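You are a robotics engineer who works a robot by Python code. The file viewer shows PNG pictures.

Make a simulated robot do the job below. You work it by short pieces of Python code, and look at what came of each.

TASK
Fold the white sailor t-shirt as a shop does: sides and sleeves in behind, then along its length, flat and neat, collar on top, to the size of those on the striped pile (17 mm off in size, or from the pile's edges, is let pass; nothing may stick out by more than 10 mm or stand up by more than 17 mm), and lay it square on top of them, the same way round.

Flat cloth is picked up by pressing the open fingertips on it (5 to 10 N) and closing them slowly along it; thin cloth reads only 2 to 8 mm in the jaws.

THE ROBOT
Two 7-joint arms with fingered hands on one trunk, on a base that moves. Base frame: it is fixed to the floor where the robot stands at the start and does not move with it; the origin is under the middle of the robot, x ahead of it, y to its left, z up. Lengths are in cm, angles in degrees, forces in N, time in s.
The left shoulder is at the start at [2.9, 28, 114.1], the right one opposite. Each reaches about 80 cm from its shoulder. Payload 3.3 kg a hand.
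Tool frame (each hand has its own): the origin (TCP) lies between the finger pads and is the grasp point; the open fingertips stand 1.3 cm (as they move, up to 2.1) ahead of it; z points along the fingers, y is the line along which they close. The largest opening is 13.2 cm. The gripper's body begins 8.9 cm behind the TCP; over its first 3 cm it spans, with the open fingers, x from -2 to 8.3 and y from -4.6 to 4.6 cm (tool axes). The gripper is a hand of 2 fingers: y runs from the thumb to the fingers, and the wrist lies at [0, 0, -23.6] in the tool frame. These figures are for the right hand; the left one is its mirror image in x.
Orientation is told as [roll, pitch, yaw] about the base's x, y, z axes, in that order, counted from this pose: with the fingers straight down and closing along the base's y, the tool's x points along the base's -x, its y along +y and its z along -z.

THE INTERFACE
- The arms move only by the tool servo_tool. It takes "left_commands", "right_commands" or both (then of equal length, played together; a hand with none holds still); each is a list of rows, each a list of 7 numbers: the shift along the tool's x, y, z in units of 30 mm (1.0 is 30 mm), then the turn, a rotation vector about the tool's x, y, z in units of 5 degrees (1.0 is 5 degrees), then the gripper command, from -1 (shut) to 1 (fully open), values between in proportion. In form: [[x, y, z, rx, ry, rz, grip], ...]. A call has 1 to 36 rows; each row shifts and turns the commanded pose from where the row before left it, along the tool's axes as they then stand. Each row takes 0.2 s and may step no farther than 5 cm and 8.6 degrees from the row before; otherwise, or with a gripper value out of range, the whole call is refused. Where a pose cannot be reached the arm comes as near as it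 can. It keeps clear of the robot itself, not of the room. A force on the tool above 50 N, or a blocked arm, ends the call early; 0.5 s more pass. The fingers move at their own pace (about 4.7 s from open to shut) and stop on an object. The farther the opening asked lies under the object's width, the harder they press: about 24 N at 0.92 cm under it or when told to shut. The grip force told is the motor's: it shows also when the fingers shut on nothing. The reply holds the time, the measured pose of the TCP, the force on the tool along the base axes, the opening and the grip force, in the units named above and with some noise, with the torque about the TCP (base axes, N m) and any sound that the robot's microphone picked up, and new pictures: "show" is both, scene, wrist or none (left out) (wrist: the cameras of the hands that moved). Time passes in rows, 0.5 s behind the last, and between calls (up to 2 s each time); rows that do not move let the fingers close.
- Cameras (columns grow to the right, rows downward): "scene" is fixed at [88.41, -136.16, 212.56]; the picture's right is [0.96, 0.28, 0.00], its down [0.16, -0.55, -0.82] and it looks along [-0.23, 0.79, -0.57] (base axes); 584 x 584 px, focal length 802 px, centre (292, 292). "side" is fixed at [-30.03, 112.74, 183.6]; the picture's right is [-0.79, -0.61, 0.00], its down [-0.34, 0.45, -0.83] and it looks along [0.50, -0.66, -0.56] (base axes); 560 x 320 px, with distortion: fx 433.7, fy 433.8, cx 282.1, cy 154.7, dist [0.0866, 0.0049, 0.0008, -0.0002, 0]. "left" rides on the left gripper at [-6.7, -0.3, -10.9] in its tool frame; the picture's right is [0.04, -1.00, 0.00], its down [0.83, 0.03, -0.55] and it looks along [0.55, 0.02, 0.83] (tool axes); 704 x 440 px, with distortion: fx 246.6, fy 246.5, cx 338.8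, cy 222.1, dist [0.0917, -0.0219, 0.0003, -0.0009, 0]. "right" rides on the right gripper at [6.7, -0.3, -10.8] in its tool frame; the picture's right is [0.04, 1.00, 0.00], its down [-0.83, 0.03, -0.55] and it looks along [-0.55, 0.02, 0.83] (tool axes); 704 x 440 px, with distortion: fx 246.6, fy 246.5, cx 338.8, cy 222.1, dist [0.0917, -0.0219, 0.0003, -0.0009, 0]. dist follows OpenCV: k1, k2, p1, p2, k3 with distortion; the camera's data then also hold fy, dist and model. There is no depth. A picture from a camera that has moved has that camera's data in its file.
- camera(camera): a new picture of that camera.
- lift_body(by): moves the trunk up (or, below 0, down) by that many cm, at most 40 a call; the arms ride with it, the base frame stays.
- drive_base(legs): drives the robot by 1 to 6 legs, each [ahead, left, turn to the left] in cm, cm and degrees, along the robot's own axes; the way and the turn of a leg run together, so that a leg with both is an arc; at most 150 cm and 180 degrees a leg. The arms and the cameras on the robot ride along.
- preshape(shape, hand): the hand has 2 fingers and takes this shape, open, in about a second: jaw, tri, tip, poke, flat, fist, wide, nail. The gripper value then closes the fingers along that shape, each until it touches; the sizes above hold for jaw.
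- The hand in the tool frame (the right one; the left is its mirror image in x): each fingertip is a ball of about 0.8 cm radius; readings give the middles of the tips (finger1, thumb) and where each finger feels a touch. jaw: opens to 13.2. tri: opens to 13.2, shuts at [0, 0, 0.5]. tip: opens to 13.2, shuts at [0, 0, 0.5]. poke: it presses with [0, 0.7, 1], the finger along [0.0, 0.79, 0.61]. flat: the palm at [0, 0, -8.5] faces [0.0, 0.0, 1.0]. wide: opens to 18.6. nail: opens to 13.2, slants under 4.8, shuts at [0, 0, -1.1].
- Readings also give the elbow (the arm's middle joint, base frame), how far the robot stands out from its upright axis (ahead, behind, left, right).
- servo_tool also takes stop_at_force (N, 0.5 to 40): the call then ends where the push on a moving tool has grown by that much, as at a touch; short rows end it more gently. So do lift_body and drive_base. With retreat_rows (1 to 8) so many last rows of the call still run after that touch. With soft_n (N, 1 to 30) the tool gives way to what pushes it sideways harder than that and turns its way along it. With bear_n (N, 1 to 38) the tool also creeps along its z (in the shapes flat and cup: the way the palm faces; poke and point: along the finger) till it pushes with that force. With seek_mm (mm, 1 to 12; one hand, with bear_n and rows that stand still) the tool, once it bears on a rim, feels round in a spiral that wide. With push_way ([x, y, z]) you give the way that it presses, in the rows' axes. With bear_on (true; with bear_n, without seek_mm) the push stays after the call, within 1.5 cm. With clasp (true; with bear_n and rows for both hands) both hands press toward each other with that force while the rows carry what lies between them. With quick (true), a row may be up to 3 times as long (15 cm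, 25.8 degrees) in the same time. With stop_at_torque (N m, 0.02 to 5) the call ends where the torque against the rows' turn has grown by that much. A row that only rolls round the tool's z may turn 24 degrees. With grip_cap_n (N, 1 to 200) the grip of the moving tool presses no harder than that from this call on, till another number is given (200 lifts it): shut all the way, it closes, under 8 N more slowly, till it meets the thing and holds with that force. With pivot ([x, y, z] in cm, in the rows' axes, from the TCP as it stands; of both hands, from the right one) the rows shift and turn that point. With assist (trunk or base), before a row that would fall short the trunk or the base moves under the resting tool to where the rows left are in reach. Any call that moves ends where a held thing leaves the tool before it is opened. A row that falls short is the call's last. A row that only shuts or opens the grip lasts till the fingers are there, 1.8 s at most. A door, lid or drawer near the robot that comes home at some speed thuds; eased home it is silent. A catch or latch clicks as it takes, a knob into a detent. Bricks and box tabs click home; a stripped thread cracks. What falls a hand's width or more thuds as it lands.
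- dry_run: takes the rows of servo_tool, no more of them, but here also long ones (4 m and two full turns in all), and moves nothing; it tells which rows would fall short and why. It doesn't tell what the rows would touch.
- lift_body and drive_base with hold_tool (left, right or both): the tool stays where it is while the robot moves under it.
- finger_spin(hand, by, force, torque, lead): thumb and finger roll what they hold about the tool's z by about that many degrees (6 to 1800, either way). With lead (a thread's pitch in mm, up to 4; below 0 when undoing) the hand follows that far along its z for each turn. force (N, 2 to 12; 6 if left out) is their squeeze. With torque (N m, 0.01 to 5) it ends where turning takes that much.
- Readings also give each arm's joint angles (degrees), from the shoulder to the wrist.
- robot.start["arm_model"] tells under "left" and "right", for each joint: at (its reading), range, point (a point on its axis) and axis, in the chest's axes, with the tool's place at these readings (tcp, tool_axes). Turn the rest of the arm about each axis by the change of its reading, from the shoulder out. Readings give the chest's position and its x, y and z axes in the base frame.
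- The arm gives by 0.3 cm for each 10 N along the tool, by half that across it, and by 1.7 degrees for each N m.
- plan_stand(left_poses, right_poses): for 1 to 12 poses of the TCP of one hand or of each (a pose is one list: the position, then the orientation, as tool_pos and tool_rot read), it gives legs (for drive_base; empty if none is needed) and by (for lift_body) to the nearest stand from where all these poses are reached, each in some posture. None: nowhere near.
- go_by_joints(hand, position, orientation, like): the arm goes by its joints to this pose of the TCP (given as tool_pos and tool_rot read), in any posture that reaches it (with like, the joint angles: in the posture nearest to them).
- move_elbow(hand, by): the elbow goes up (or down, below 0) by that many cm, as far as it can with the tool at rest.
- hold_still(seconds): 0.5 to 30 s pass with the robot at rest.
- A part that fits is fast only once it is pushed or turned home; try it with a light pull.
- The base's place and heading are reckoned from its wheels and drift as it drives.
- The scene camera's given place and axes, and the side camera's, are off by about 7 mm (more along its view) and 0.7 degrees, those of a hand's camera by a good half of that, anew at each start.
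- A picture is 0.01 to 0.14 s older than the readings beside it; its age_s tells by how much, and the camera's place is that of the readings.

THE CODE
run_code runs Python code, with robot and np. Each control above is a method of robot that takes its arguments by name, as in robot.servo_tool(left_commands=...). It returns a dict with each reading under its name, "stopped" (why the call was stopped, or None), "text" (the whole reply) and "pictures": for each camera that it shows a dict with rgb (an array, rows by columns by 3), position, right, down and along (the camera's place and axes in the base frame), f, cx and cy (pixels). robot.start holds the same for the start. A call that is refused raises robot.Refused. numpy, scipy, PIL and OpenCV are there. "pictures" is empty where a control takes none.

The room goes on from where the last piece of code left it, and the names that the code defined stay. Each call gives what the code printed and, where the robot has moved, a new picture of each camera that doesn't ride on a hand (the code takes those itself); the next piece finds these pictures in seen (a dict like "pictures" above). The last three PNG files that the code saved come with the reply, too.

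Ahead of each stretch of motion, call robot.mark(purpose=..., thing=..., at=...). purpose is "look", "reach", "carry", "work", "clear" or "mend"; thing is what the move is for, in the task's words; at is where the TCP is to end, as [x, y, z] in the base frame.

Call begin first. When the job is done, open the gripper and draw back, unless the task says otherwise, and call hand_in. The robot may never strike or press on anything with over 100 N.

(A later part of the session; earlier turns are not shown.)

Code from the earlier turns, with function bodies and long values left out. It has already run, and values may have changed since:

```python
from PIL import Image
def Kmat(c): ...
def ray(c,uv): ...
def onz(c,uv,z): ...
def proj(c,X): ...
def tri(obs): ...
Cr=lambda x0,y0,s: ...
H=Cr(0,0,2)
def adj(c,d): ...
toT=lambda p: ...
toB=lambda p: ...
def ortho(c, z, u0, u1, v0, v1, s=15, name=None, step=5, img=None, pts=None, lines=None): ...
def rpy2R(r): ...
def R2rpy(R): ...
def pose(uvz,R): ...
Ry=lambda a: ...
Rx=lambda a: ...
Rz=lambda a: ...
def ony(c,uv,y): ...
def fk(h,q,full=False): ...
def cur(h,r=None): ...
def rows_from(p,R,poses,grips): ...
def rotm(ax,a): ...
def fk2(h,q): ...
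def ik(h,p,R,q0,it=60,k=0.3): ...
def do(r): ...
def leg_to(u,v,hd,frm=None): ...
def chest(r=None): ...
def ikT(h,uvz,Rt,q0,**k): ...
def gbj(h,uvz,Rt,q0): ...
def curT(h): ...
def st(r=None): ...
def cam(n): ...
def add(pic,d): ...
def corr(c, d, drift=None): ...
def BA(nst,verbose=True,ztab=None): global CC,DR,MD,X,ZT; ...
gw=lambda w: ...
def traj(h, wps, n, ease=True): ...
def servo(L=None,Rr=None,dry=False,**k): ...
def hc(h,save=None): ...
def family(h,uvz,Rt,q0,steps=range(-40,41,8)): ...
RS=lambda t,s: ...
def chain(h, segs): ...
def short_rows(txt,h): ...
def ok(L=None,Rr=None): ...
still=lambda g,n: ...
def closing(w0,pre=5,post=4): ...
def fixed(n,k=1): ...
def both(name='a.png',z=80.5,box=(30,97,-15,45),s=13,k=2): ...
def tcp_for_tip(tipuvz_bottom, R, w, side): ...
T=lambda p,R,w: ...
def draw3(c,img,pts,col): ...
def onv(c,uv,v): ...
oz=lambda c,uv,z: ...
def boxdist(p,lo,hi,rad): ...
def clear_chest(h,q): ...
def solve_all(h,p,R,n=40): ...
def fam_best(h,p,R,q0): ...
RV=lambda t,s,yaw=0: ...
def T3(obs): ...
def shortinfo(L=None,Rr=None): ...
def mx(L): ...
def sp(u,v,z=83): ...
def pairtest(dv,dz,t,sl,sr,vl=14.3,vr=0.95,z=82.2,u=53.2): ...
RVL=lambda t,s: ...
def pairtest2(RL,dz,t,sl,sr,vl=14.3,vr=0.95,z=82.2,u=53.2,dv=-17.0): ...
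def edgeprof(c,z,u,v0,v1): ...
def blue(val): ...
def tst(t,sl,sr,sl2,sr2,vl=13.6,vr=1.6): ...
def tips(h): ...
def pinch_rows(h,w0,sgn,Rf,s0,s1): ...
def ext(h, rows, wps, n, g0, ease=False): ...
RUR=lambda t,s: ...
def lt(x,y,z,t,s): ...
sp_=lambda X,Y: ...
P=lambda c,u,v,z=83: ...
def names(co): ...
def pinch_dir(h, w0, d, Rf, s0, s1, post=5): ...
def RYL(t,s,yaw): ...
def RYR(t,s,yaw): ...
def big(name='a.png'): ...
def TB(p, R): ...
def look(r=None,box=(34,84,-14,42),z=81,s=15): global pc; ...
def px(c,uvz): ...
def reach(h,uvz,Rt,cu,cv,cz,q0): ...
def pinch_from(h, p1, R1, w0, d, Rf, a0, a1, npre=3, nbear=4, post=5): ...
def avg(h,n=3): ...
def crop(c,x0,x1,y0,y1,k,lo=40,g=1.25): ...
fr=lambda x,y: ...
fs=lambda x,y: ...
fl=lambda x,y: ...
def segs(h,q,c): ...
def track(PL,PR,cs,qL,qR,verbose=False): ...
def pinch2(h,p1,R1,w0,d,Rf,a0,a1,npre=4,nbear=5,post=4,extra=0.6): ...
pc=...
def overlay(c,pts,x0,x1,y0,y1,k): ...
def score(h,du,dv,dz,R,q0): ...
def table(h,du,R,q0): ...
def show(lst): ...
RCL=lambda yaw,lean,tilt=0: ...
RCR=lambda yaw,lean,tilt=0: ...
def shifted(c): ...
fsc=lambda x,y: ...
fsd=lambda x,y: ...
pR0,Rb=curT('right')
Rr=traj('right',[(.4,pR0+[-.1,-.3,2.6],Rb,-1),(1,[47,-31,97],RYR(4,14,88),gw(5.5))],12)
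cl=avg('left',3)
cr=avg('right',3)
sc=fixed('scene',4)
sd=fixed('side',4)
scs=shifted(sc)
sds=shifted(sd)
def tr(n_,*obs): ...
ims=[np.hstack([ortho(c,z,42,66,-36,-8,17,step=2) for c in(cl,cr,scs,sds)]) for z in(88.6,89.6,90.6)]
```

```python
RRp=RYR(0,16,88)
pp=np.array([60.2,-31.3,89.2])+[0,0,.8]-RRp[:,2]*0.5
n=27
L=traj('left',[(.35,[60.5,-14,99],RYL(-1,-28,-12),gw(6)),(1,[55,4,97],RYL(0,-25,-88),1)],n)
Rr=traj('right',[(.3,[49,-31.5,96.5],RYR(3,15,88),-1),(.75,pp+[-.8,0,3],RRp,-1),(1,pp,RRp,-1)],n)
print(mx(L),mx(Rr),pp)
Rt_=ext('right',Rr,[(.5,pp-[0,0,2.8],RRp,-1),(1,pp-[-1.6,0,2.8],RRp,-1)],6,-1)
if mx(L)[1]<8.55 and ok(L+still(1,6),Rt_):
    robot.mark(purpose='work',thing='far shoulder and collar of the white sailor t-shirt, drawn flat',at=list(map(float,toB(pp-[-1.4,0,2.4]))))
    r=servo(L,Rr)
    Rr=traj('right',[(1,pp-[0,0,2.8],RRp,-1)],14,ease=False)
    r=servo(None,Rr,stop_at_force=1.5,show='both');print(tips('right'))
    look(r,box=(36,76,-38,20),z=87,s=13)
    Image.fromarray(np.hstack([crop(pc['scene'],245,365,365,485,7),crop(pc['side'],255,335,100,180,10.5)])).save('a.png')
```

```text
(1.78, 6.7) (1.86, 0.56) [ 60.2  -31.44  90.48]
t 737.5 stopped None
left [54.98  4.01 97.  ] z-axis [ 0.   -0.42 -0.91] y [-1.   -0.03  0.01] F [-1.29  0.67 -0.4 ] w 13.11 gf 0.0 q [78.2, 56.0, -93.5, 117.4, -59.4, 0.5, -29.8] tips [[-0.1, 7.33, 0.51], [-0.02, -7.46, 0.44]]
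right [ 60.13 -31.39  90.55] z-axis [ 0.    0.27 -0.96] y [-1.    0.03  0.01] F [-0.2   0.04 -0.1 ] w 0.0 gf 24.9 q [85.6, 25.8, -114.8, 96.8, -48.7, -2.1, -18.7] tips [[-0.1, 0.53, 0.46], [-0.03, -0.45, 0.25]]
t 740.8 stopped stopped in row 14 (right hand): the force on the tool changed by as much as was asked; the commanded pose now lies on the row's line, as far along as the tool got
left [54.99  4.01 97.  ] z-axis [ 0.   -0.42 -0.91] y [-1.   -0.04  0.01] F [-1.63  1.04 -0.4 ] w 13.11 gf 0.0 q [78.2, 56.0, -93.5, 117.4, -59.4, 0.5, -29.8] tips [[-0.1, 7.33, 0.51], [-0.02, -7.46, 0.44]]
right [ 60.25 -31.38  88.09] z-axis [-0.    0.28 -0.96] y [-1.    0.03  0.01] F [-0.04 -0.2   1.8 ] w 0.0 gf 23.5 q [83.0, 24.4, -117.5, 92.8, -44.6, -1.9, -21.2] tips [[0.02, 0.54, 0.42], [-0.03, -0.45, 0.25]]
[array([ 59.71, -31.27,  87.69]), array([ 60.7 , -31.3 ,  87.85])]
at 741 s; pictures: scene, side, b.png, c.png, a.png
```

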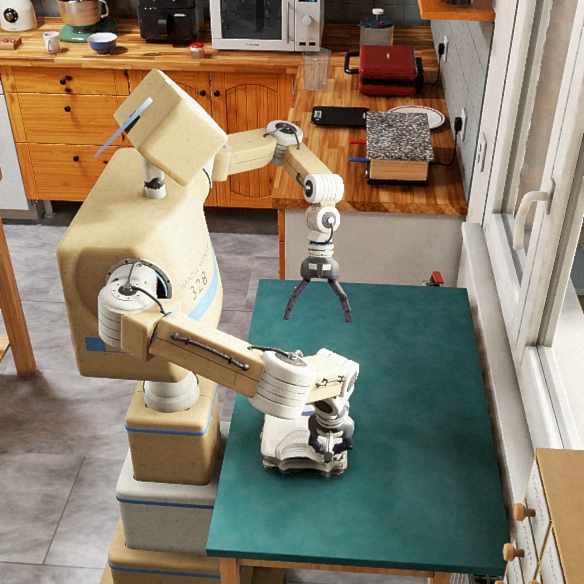

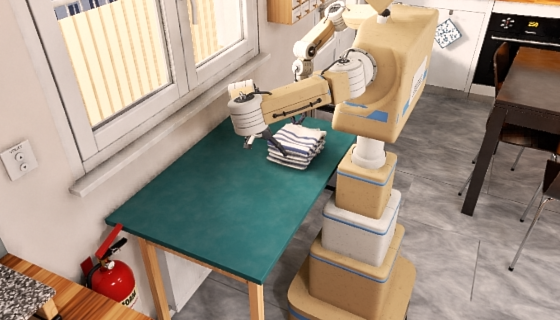

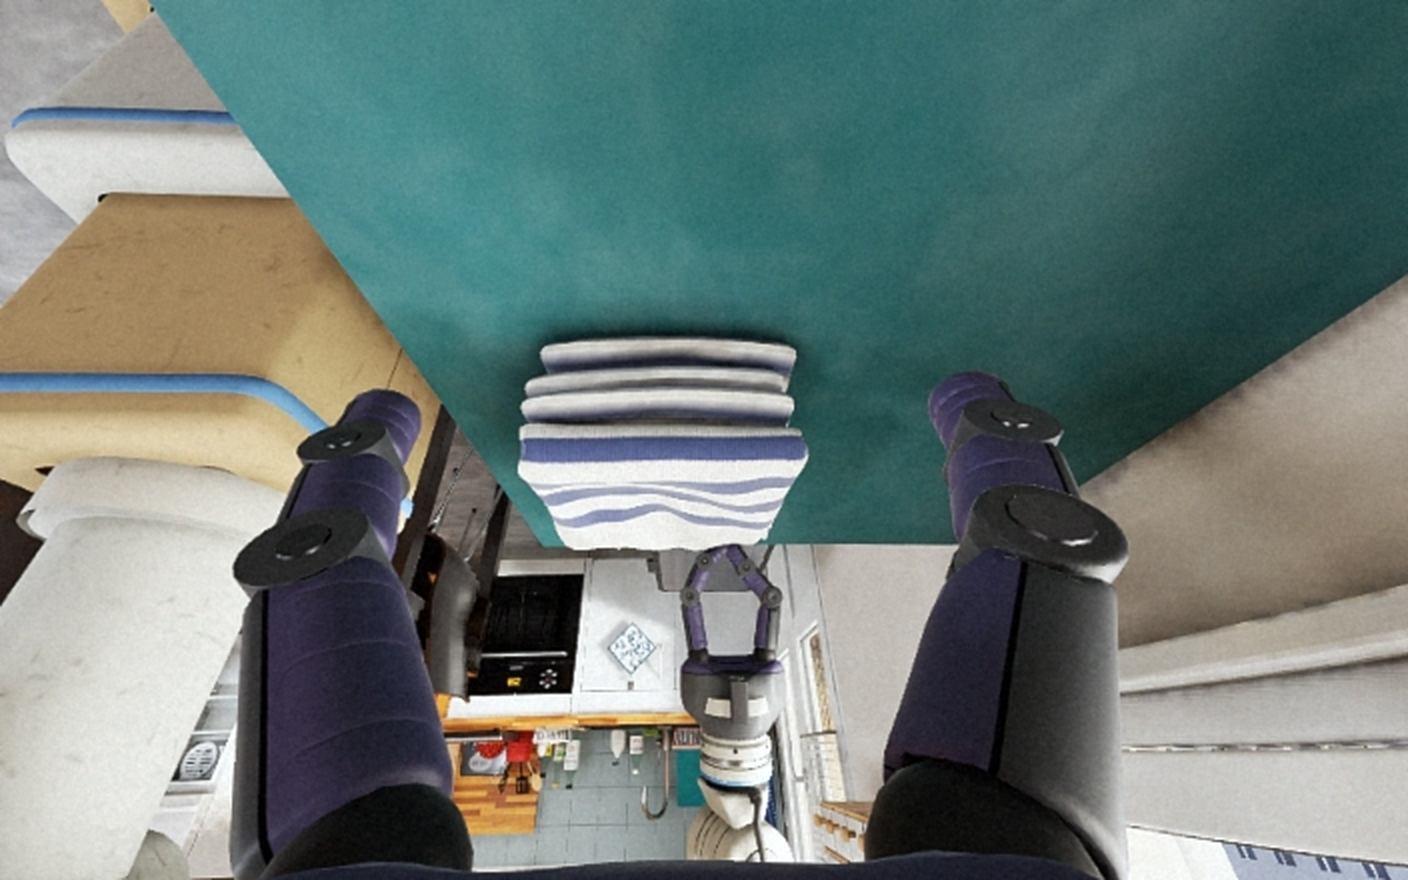

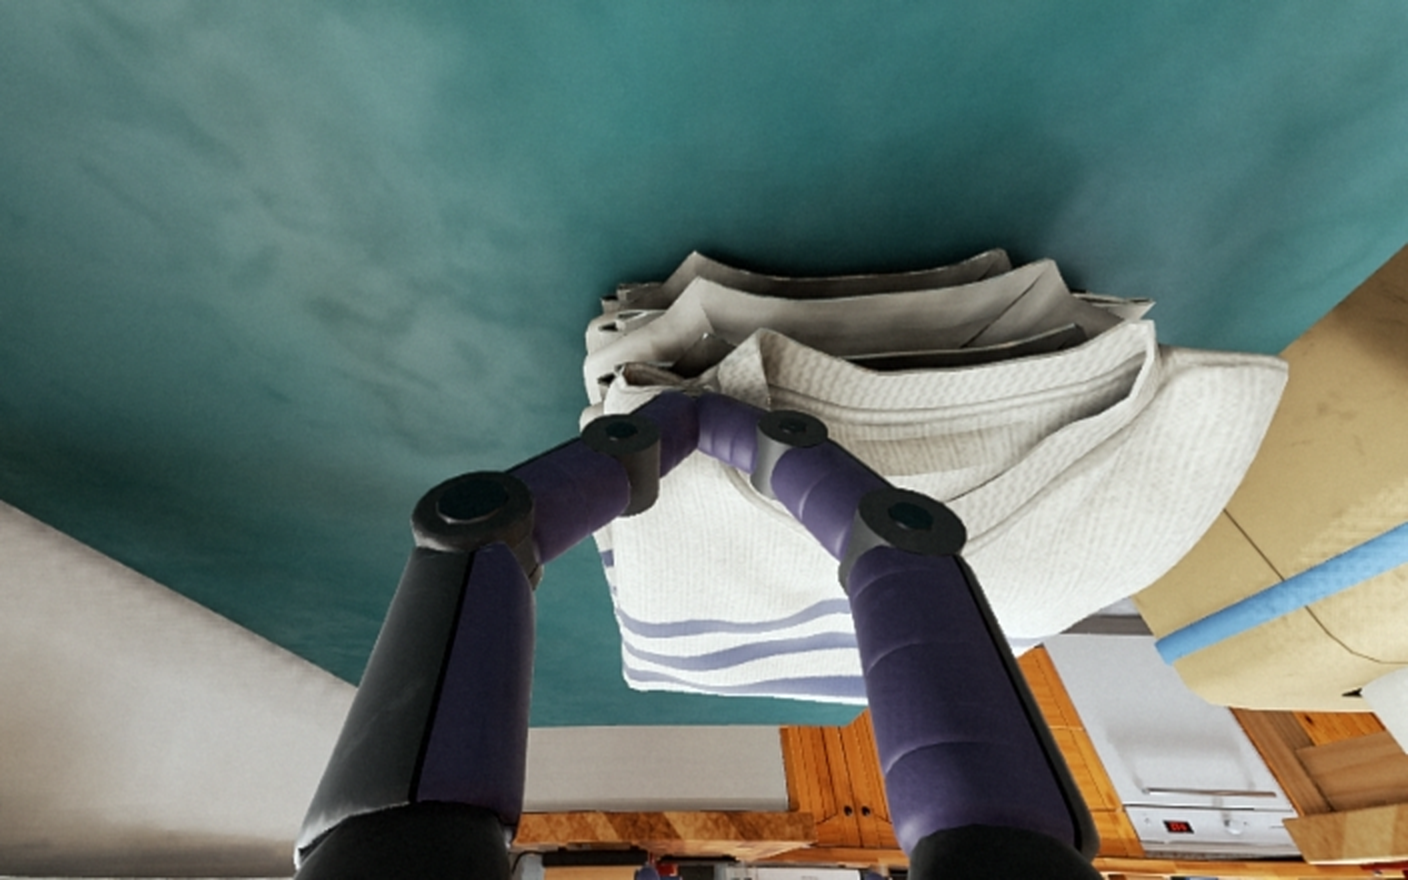

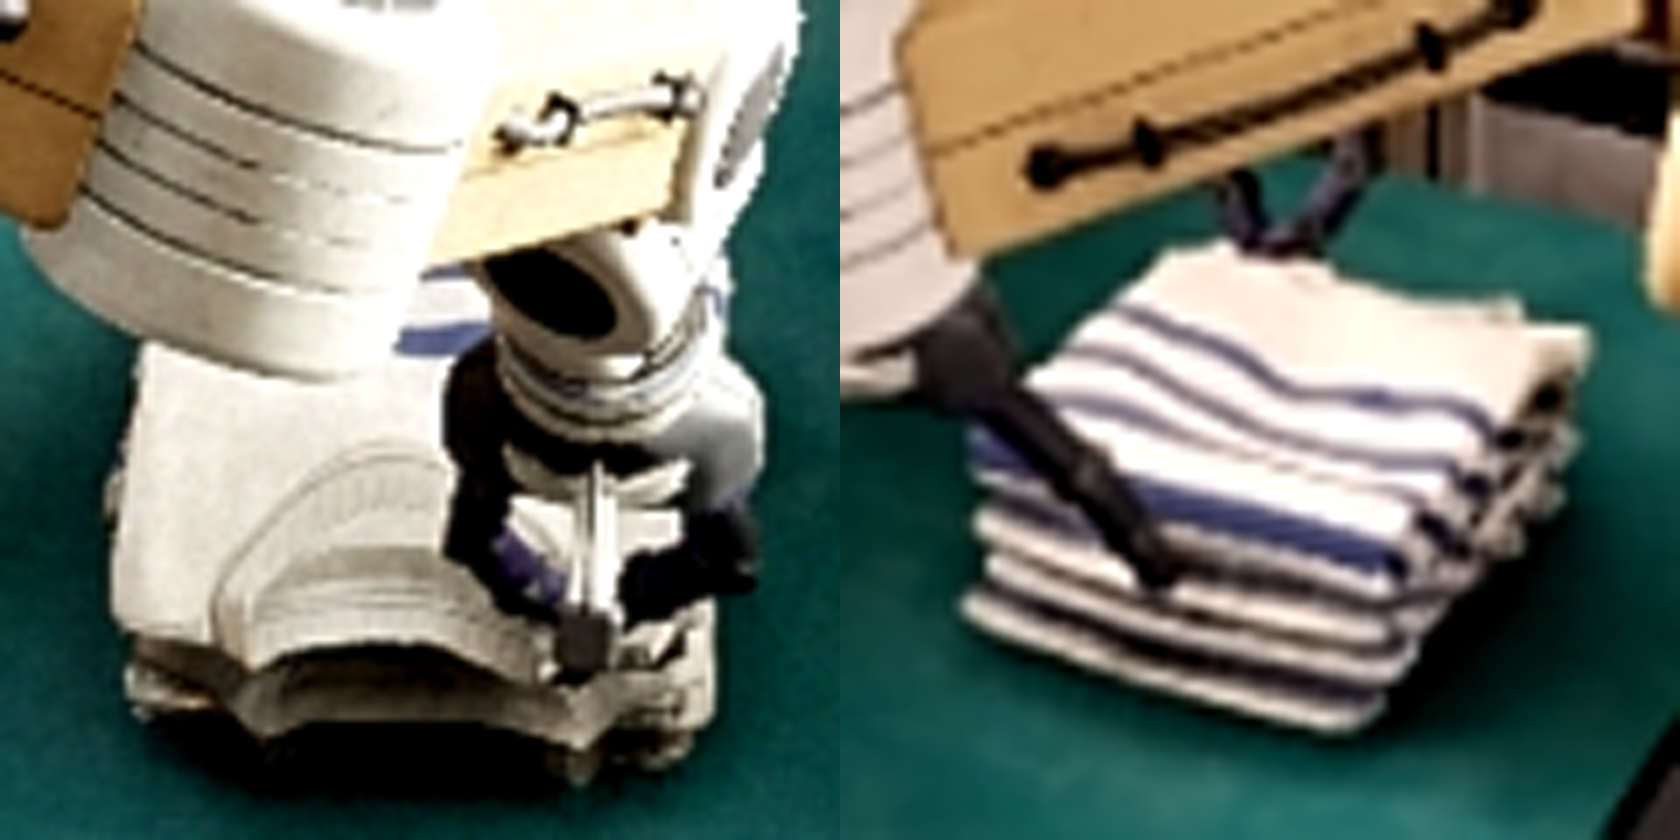

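```python
pR0,Rb=curT('right')
Rr=still(-1,1)+traj('right',[(1,pR0+[1.35,0,0],Rb,-1)],7)
if ok(None,Rr):
    r=servo(None,Rr,bear_n=2.5)
    pR0,Rb=curT('right')
    Rr=traj('right',[(.25,pR0+[0,-.2,2.8],Rb,-1),(1,[54.3,-27,96.5],RYR(0,10,90),gw(11.5))],22)
    for i,x in enumerate(Rr): x[6]=-1 if i<4 else gw(11.5)
    if ok(None,Rr): r=servo(None,Rr)
def shots():
    global cl,cr,sc,sd,scs,sds
    cl=avg('left',3);cr=avg('right',3);sc=fixed('scene',3);sd=fixed('side',3);scs=shifted(sc);sds=shifted(sd)
    Image.fromarray(np.hstack([crop(sc,245,365,365,485,7),crop(sd,255,335,100,180,10.5)])).save('a.png')
    Image.fromarray(crop(cl,240,420,155,290,8)[::-1,::-1].copy()).save('b.png');Image.fromarray(cr['rgb']).resize((1408,880),Image.LANCZOS).save('c.png')
shots()
```

```text
t 742.7 stopped None
left [54.97  4.02 97.01] z-axis [ 0.   -0.42 -0.91] y [-1.   -0.03  0.01] F [-1.18  0.75 -0.5 ] w 13.11 gf 0.1 q [78.2, 56.0, -93.5, 117.4, -59.4, 0.4, -29.8] tips [[-0.1, 7.33, 0.51], [-0.02, -7.46, 0.44]]
right [ 61.51 -31.43  87.96] z-axis [-0.    0.28 -0.96] y [-1.    0.03  0.01] F [-0.8  -0.45  2.2 ] w 0.0 gf 23.6 q [82.9, 23.3, -117.4, 88.9, -44.6, 0.6, -22.9] tips [[0.02, 0.54, 0.42], [-0.03, -0.45, 0.25]]
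t 748.1 stopped None
left [54.99  4.03 97.  ] z-axis [ 0.   -0.42 -0.91] y [-1.   -0.03  0.01] F [-1.2   0.65 -0.4 ] w 13.11 gf 0.1 q [78.2, 56.0, -93.5, 117.4, -59.4, 0.4, -29.8] tips [[-0.1, 7.33, 0.51], [-0.02, -7.46, 0.44]]
right [ 54.39 -26.92  96.58] z-axis [ 0.    0.18 -0.98] y [-1.  0. -0.] F [ 0.06 -0.22  0.1 ] w 11.58 gf 0.0 q [93.6, 16.1, -109.8, 112.2, -61.1, -5.0, 4.4] tips [[0.05, 6.51, 0.6], [0.01, -6.69, 0.58]]
at 748 s; pictures: scene, side, a.png, b.png, c.png
```

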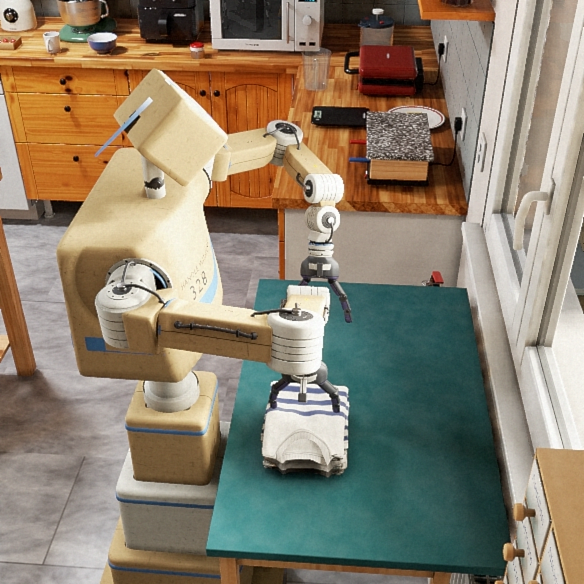

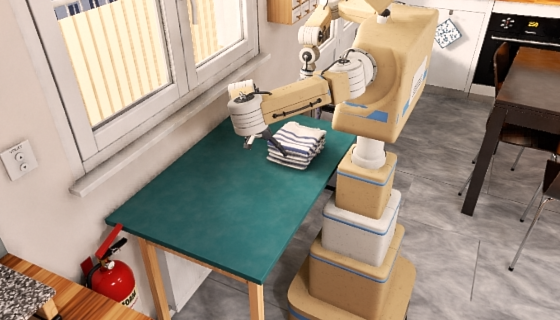

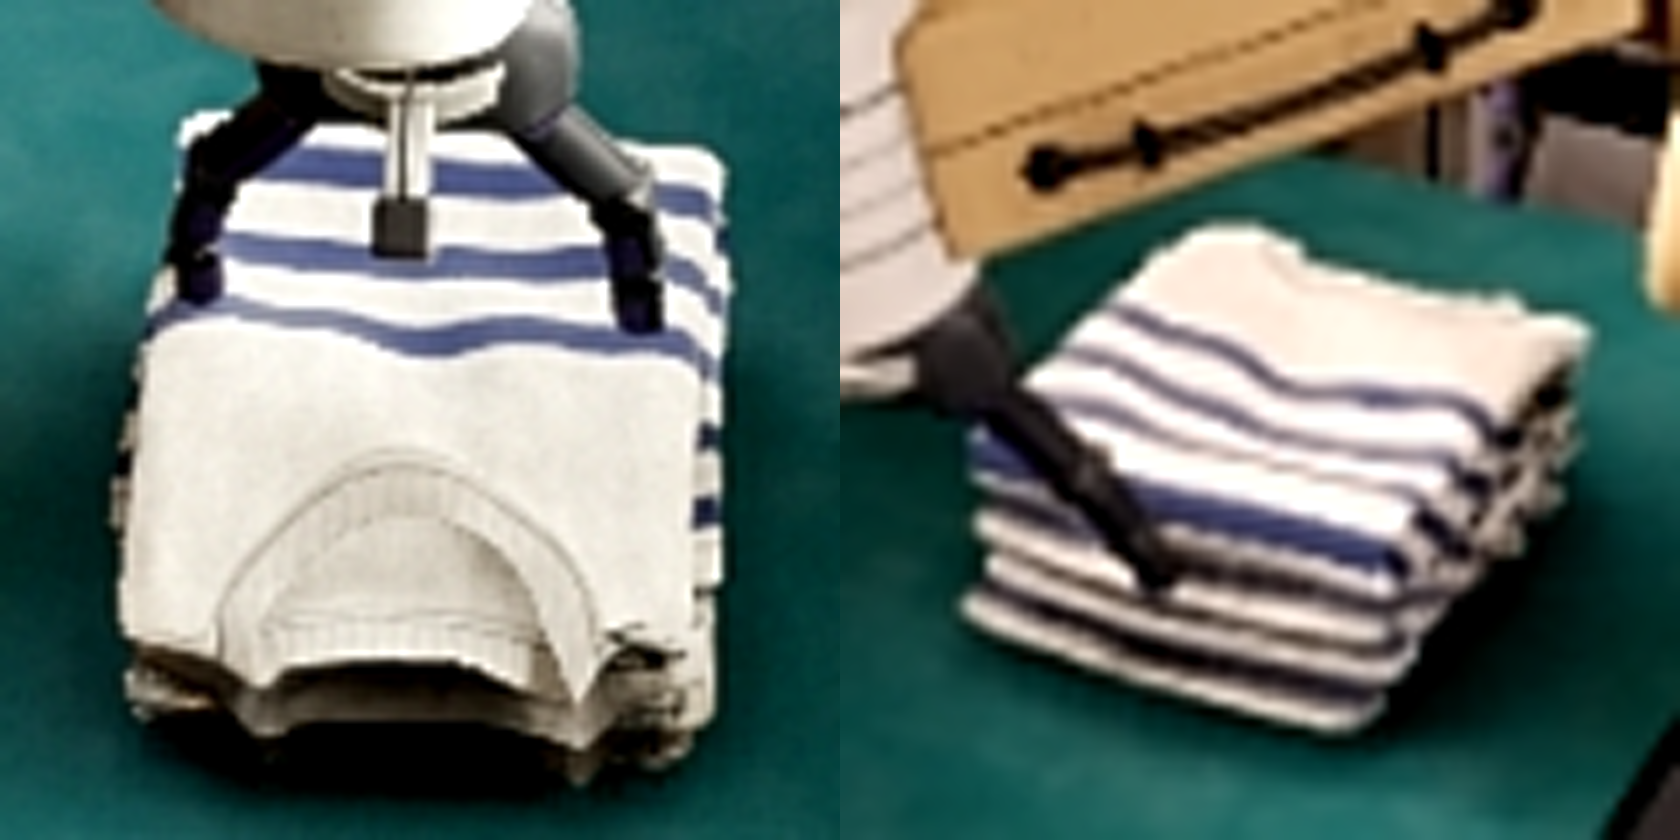

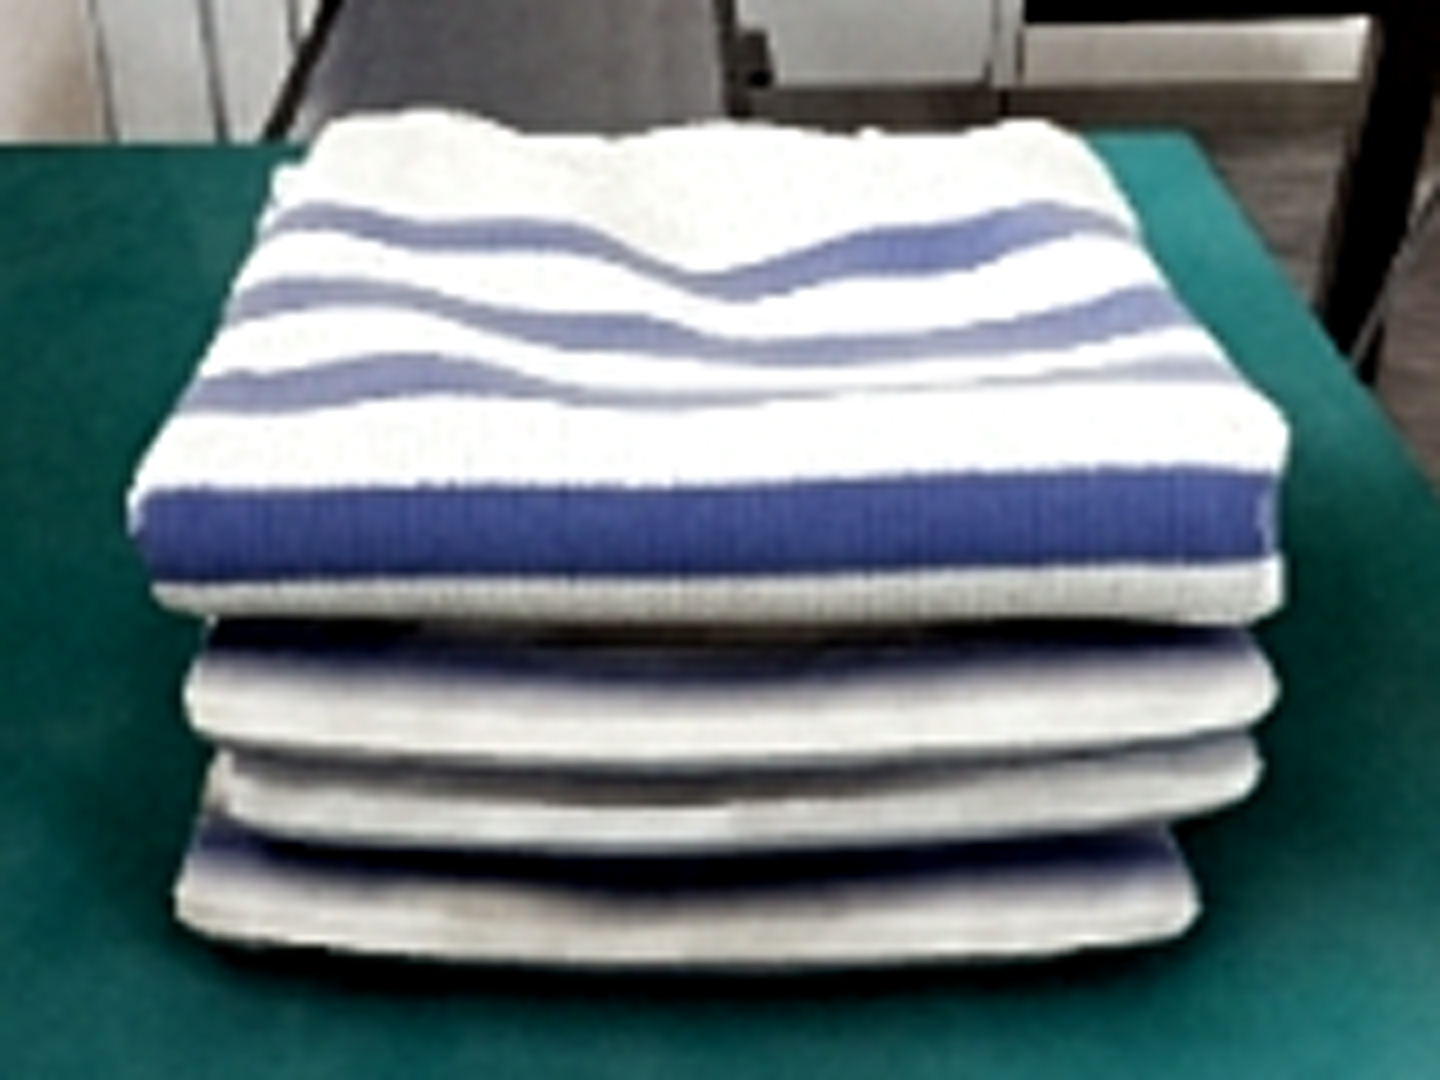

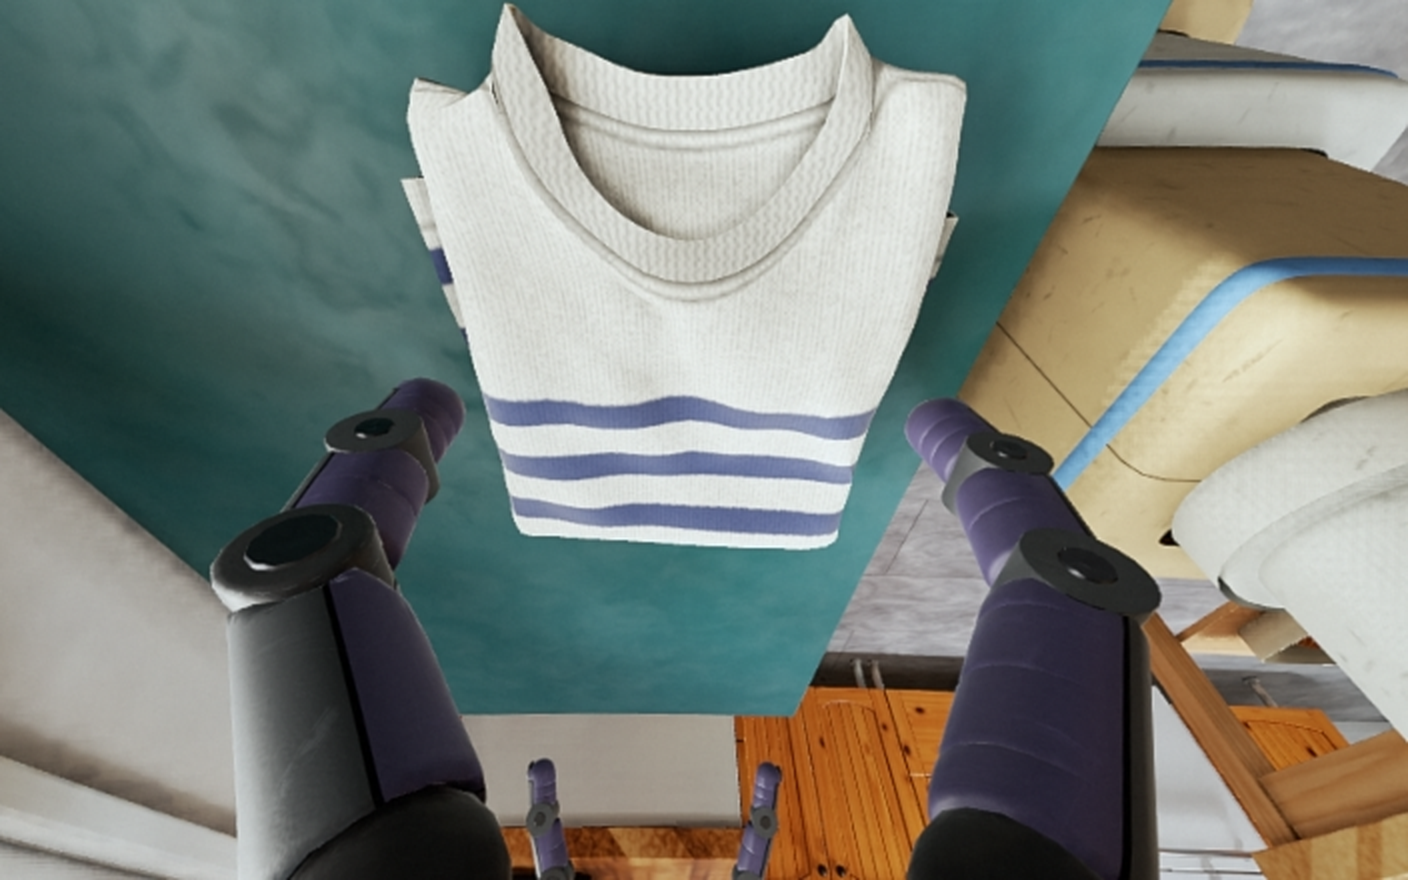

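```python
from scipy.ndimage import gaussian_filter1d
def blue(c):
    a=c['rgb'].astype(float);return (a[...,2]-a[...,0])/(a.sum(2)+30)
def stripe_centres(c,xs,y0,y1,k=3,thr=.02):
    B=blue(c);a=c['rgb'].astype(float);g=(a[...,1]-a[...,0])/(a.sum(2)+30);out={}
    for x in xs:
        col=B[y0:y1,x].copy();col[g[y0:y1,x]>.06]=-1
        m=col>thr;idx=np.flatnonzero(np.diff(np.r_[0,m,0]));runs=[(s,e) for s,e in zip(idx[::2],idx[1::2])]
        cs=[y0+(np.arange(s,e)*(col[s:e]-thr*.5)).sum()/(col[s:e]-thr*.5).sum() for s,e in runs]
        out[x]=cs
    return out
def heights(yR=(185,275),xR=(250,430),yL=(232,272),xL=(272,392)):
    cR=stripe_centres(cr,range(*xR,12),*yR,thr=.03);cL=stripe_centres(cl,range(*xL),*yL,thr=.012)
    Lc={k:np.array([(x,v[k]) for x,v in cL.items() if len(v)==3]) for k in range(3)}
    for k in range(3):   # k=0: stripe nearest the collar
        row=[]
        for x,v in cR.items():
            if len(v)!=3: continue
            zs=np.arange(87.3,92,.05);P_=np.array([oz(cr,(x,v[k]),z) for z in zs]);q=proj(cl,toB(P_))
            cur_=Lc[2-k];d=q[:,1]-np.interp(q[:,0],cur_[:,0],cur_[:,1]);i=np.argmin(abs(d));row.append(P_[i])
        row=np.array(row);print('stripe',k,'v',row[:,1].mean().round(1),' '.join('%.0f:%.1f'%(p[0],p[2]) for p in row[::-1]))
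heights()
tr('far corner',(cr,H(416,79)),(scs,fsc(690,648)))
tr('far collar tip',(cr,H(506,4)),(scs,fsc(582,707)))
tr('near collar tip',(cr,H(848,14)),(scs,fsc(252,683)))
tr('near corner',(cr,H(964,84)),(scs,fsc(125,635)))
tr('front band mid',(cr,H(690,287)),(scs,fsc(402,460)))
tr('front band edge',(cr,H(690,239)),(scs,fsc(402,510)))
tr('back band edge',(cr,H(690,76)),(scs,fsc(402,660)))
# heights of the left camera's skyline at assumed v
fL=lambda x,y:(240+(1440-x)/8-.56,155+(1080-y)/8-.56)
def onv(c,p,v):
    a=oz(c,p,85);b=oz(c,p,95);return np.round(a+(b-a)*(v-a[1])/(b[1]-a[1]),2)
for x,y in[(340,125),(430,110),(520,132),(720,122),(870,130),(1030,120)]: print((x,y),[onv(cl,fL(x,y),v).tolist() for v in(-24,-27,-30)])
for n_,x,y in[('ours top',700,487),('ours bottom',700,618),('p3 low',700,765),('p2 low',700,850),('p1 low',700,965)]: print(n_,[onv(cl,fL(x,y),v).tolist() for v in(-10,-11)])
print('fold silhouette',[np.round(oz(cr,H(x,y),z),1).tolist() for x,y in[(525,535),(680,545),(830,547)] for z in(88.4,89.1)])
```

```text
stripe 0 v -21.2 48:90.4 49:90.1 53:88.7 54:88.4 56:89.1 57:89.3 60:89.4 61:89.6
stripe 1 v -17.9 47:89.4 48:90.2 52:88.9 54:88.6 56:89.0 57:89.0 61:89.6 62:89.6
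stripe 2 v -14.1 45:88.8 47:88.8 52:89.7 53:89.5 56:89.4 57:89.5 61:89.5 62:89.4
far corner         [ 62.75 -32.18  87.31] [0.04 0.04]
far collar tip     [ 59.76 -33.99  86.54] [0.14 0.14]
near collar tip    [ 49.92 -34.13  86.7 ] [0.21 0.21]
near corner        [ 45.91 -32.58  86.71] [0.23 0.23]
front band mid     [ 54.03 -27.45  89.79] [0.27 0.27]
front band edge    [ 54.11 -28.73  88.95] [0.25 0.25]
back band edge     [ 54.35 -32.66  86.6 ] [0.21 0.21]
(340, 125) [[61.53, -24.0, 90.58], [62.05, -27.0, 89.51], [62.58, -30.0, 88.44]]
(430, 110) [[59.7, -24.0, 90.89], [60.07, -27.0, 89.85], [60.45, -30.0, 88.81]]
(520, 132) [[57.9, -24.0, 90.44], [58.14, -27.0, 89.36], [58.38, -30.0, 88.28]]
(720, 122) [[53.86, -24.0, 90.63], [53.79, -27.0, 89.57], [53.71, -30.0, 88.51]]
(870, 130) [[50.84, -24.0, 90.45], [50.53, -27.0, 89.37], [50.21, -30.0, 88.29]]
(1030, 120) [[47.66, -24.0, 90.63], [47.1, -27.0, 89.56], [46.54, -30.0, 88.5]]
ours top [[54.43, -10.0, 90.21], [54.41, -11.0, 89.63]]
ours bottom [[54.41, -10.0, 87.95], [54.4, -11.0, 87.29]]
p3 low [[54.39, -10.0, 85.2], [54.37, -11.0, 84.42]]
p2 low [[54.38, -10.0, 83.49], [54.36, -11.0, 82.64]]
p1 low [[54.37, -10.0, 81.01], [54.35, -11.0, 80.06]]
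fold silhouette [[63.1, -10.8, 88.4], [62.8, -11.7, 89.1], [53.9, -10.1, 88.4], [53.9, -11.1, 89.1], [44.8, -10.4, 88.4], [45.2, -11.4, 89.1]]
at 748 s; pictures: none, as the robot has not moved
```

```python
RRp=RYR(0,12,90);w=11.5
pa=np.array([54.3,-14.8,91.6])
Rr=traj('right',[(.65,pa+[0,-1.5,2.2],RRp,gw(w)),(1,pa,RRp,gw(w))],12)
Rt_=ext('right',Rr,[(.5,pa-[0,0,3.6],RRp,gw(w)),(1,pa-[0,-1.4,3.6],RRp,gw(w))],6,gw(w))
if ok(None,Rt_):
    robot.mark(purpose='work',thing='white sailor t-shirt, squared on the striped pile and pressed flat',at=list(map(float,toB(pa-[0,-1.2,3.3]))))
    r=servo(None,Rr)
    Rr=traj('right',[(1,pa-[0,0,3.7],RRp,gw(w))],14,ease=False)
    r=servo(None,Rr,stop_at_force=3);print(tips('right'))
    pR0,Rb=curT('right')
    Rr=still(gw(w),1)+traj('right',[(1,pR0+[0,1.2,0],Rb,gw(w))],7)
    r=servo(None,Rr,bear_n=6,show='both');print(tips('right'))
    Image.fromarray(r['pictures']['right']['rgb']).resize((1408,880),Image.LANCZOS).save('d.png')
    pR0,Rb=curT('right')
    Rr=traj('right',[(.4,pR0+[0,-.1,3.2],Rb,gw(w)),(1,[54.3,-22.5,94.5],RYR(0,12,90),gw(w))],13)
    if ok(None,Rr): r=servo(None,Rr)
    shots();heights(yR=(120,270),xR=(235,445))
```

```text
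t 751.0 stopped None
left [54.99  4.03 97.  ] z-axis [ 0.   -0.42 -0.91] y [-1.   -0.03  0.01] F [-0.78  1.18 -0.2 ] w 13.11 gf 0.1 q [79.1, 56.1, -93.1, 118.2, -60.2, 1.0, -28.7] tips [[-0.1, 7.33, 0.51], [-0.02, -7.46, 0.44]]
right [ 54.32 -14.78  91.52] z-axis [-0.    0.2  -0.98] y [-1. -0.  0.] F [-0.06  0.22  0.1 ] w 11.58 gf 0.0 q [86.5, -6.9, -111.8, 87.6, -56.9, -3.9, 4.2] tips [[0.05, 6.51, 0.6], [0.01, -6.69, 0.58]]
t 754.3 stopped stopped in row 14 (right hand): the force on the tool changed by as much as was asked; the commanded pose now lies on the row's line, as far along as the tool got
left [54.99  4.04 97.  ] z-axis [ 0.   -0.42 -0.91] y [-1.   -0.04  0.01] F [-1.41  1.1  -0.2 ] w 13.11 gf 0.0 q [79.1, 56.1, -93.1, 118.1, -60.2, 1.0, -28.8] tips [[-0.1, 7.33, 0.51], [-0.02, -7.46, 0.44]]
right [ 54.35 -14.79  88.51] z-axis [-0.01  0.21 -0.98] y [-1.   -0.    0.01] F [ 0.29 -0.06  1.7 ] w 11.49 gf 0.0 q [82.3, -7.2, -114.4, 83.7, -53.6, -5.5, 0.6] tips [[-0.07, 6.62, 0.48], [0.07, -6.58, 0.42]]
[array([ 47.72, -14.62,  88.09]), array([ 60.92, -14.76,  88.05])]
t 756.3 stopped None
left [54.99  4.03 97.  ] z-axis [ 0.   -0.42 -0.91] y [-1.   -0.03  0.01] F [-0.88  1.2  -0.3 ] w 13.11 gf 0.1 q [79.1, 56.1, -93.1, 118.1, -60.2, 1.0, -28.9] tips [[-0.1, 7.33, 0.51], [-0.02, -7.46, 0.44]]
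right [ 54.34 -13.64  88.38] z-axis [-0.01  0.21 -0.98] y [-1.   -0.    0.01] F [ 0.28 -3.22  4.3 ] w 11.55 gf 0.1 q [81.8, -9.8, -114.4, 80.4, -54.0, -4.6, 0.3] tips [[0.01, 6.42, 0.69], [0.02, -6.59, 0.47]]
[array([ 47.92, -13.52,  87.74]), array([ 60.93, -13.56,  87.88])]
t 759.6 stopped None
left [54.98  4.02 97.  ] z-axis [ 0.   -0.42 -0.91] y [-1.   -0.03  0.01] F [-1.14  1.45 -0.5 ] w 13.11 gf 0.0 q [79.1, 56.2, -93.1, 118.1, -60.2, 1.0, -28.9] tips [[-0.1, 7.33, 0.51], [-0.02, -7.46, 0.44]]
right [ 54.26 -22.46  94.34] z-axis [ 0.    0.21 -0.98] y [-1.   -0.   -0.01] F [ 0.06 -0.22  0.  ] w 11.55 gf 0.0 q [89.9, 9.5, -109.2, 106.1, -59.2, -7.2, 4.6] tips [[0.02, 6.67, 0.55], [0.02, -6.59, 0.47]]
stripe 0 v -20.1 51:90.0 52:89.3 54:88.4 55:88.6 56:88.9 58:89.4 58:89.3 60:89.1
stripe 1 v -16.9 50:89.6 51:89.1 54:88.4 55:88.5 56:88.7 58:89.2 59:88.9 61:88.8
stripe 2 v -13.4 49:88.8 51:89.6 54:88.9 55:89.0 56:89.0 58:89.0 59:88.7 62:88.7
at 760 s; pictures: scene, side, a.png, b.png, c.png
```

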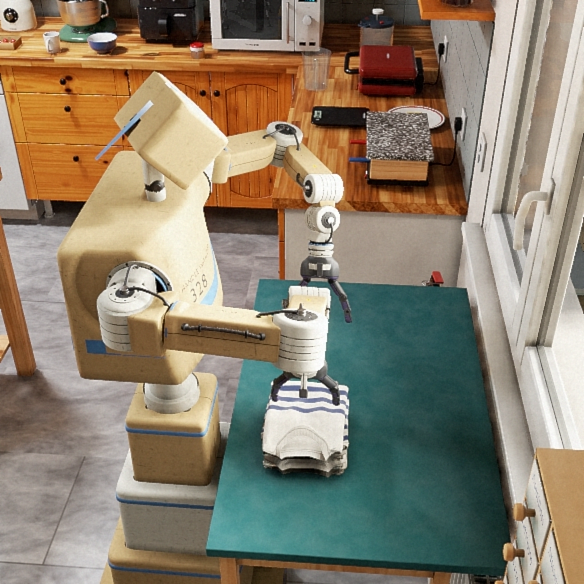

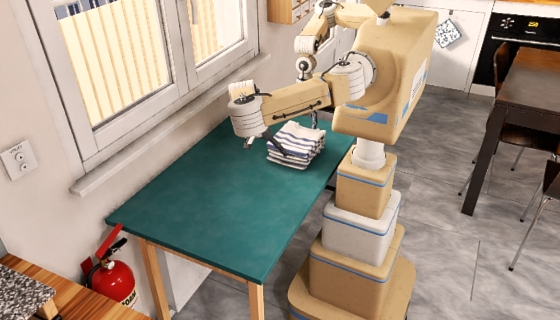

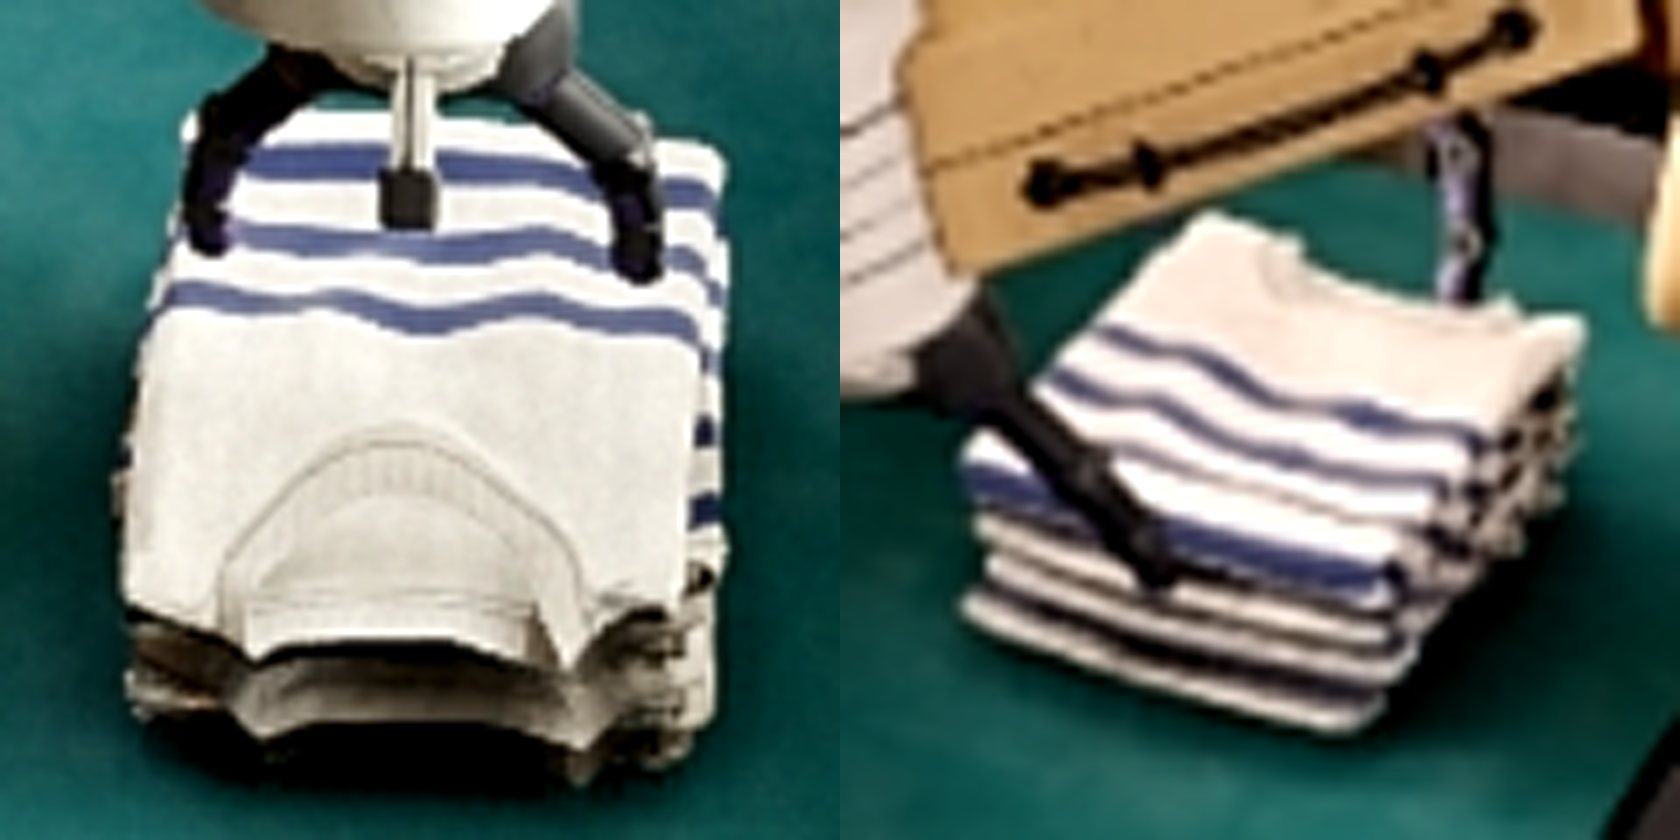

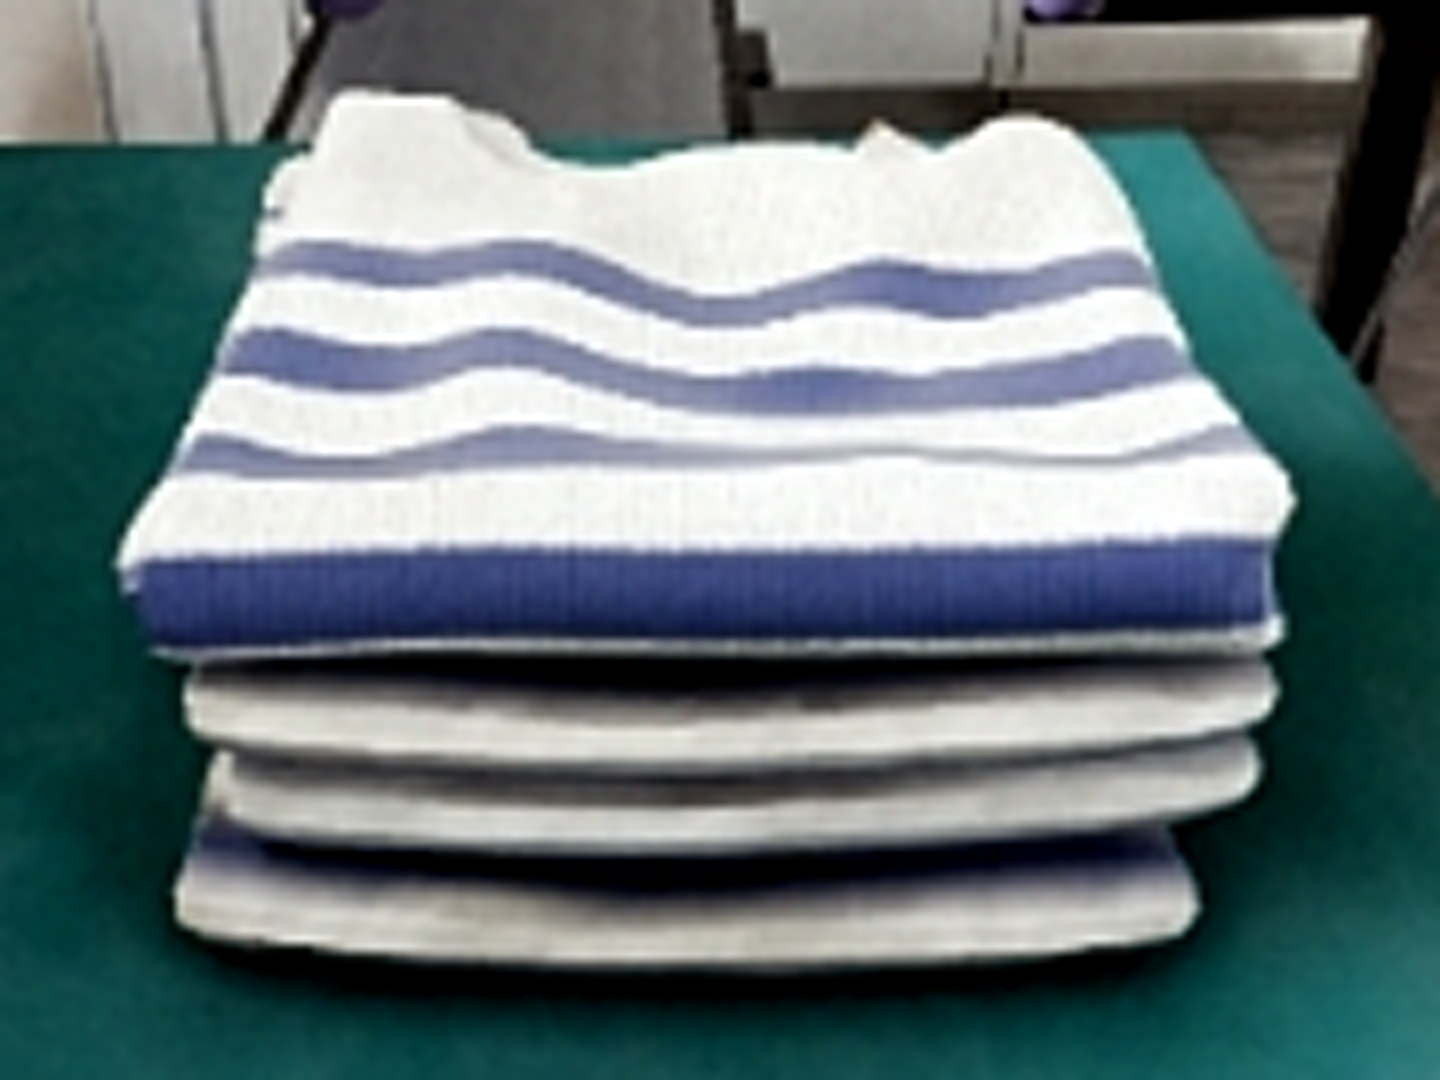

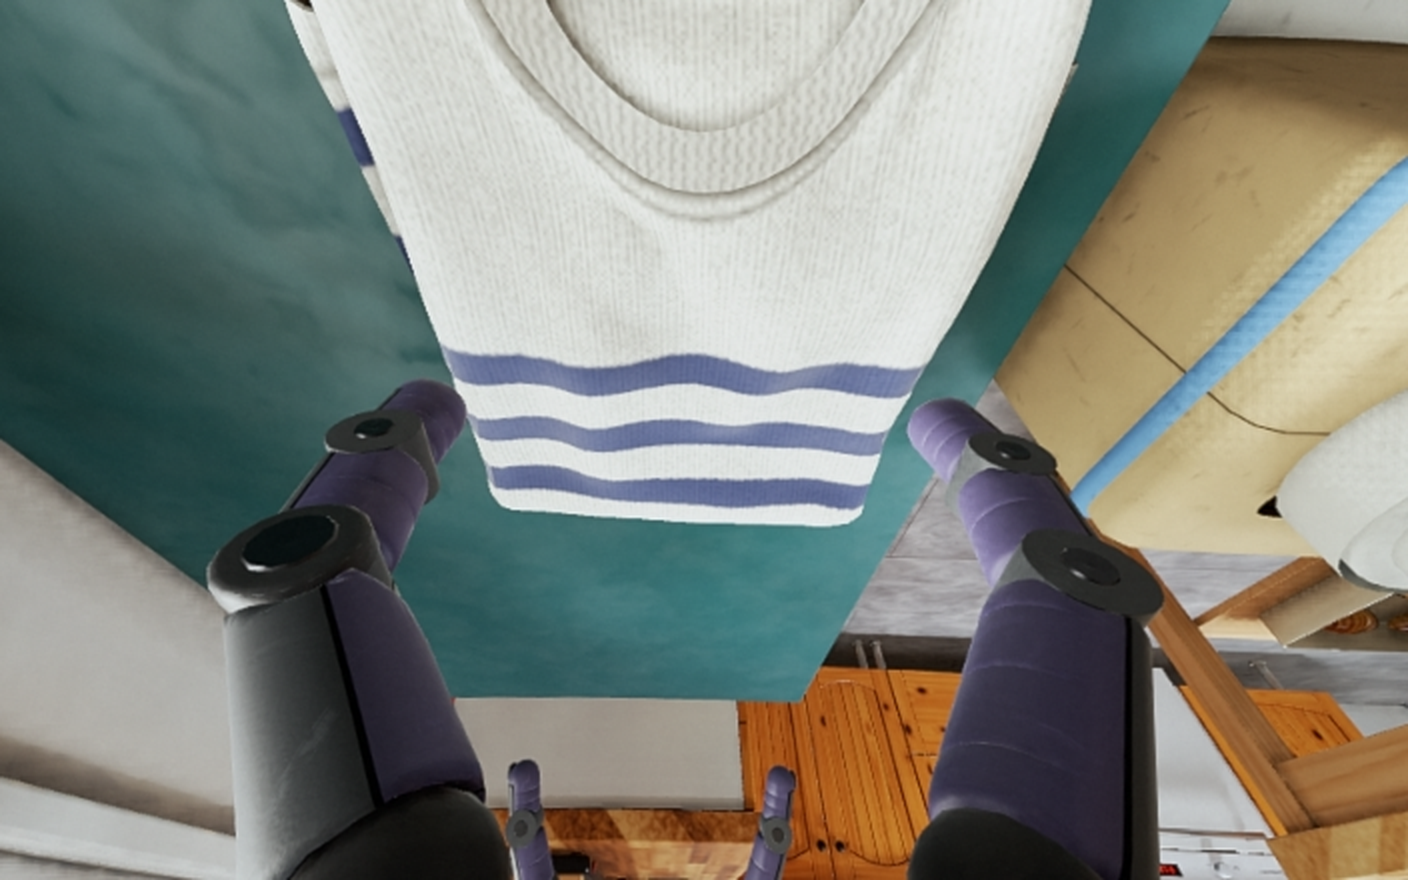

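```python
shots()
print(curT('right')); print(curT('left'))
```

```text
(array([ 54.26, -22.46,  94.34]), array([[ 0.  , -1.  ,  0.  ],
       [-0.98, -0.  ,  0.21],
       [-0.21, -0.01, -0.98]]))
(array([54.98,  4.02, 97.  ]), array([[ 0.04, -1.  ,  0.  ],
       [-0.91, -0.03, -0.42],
       [ 0.42,  0.01, -0.91]]))
at 760 s; pictures: a.png, b.png, c.png
```

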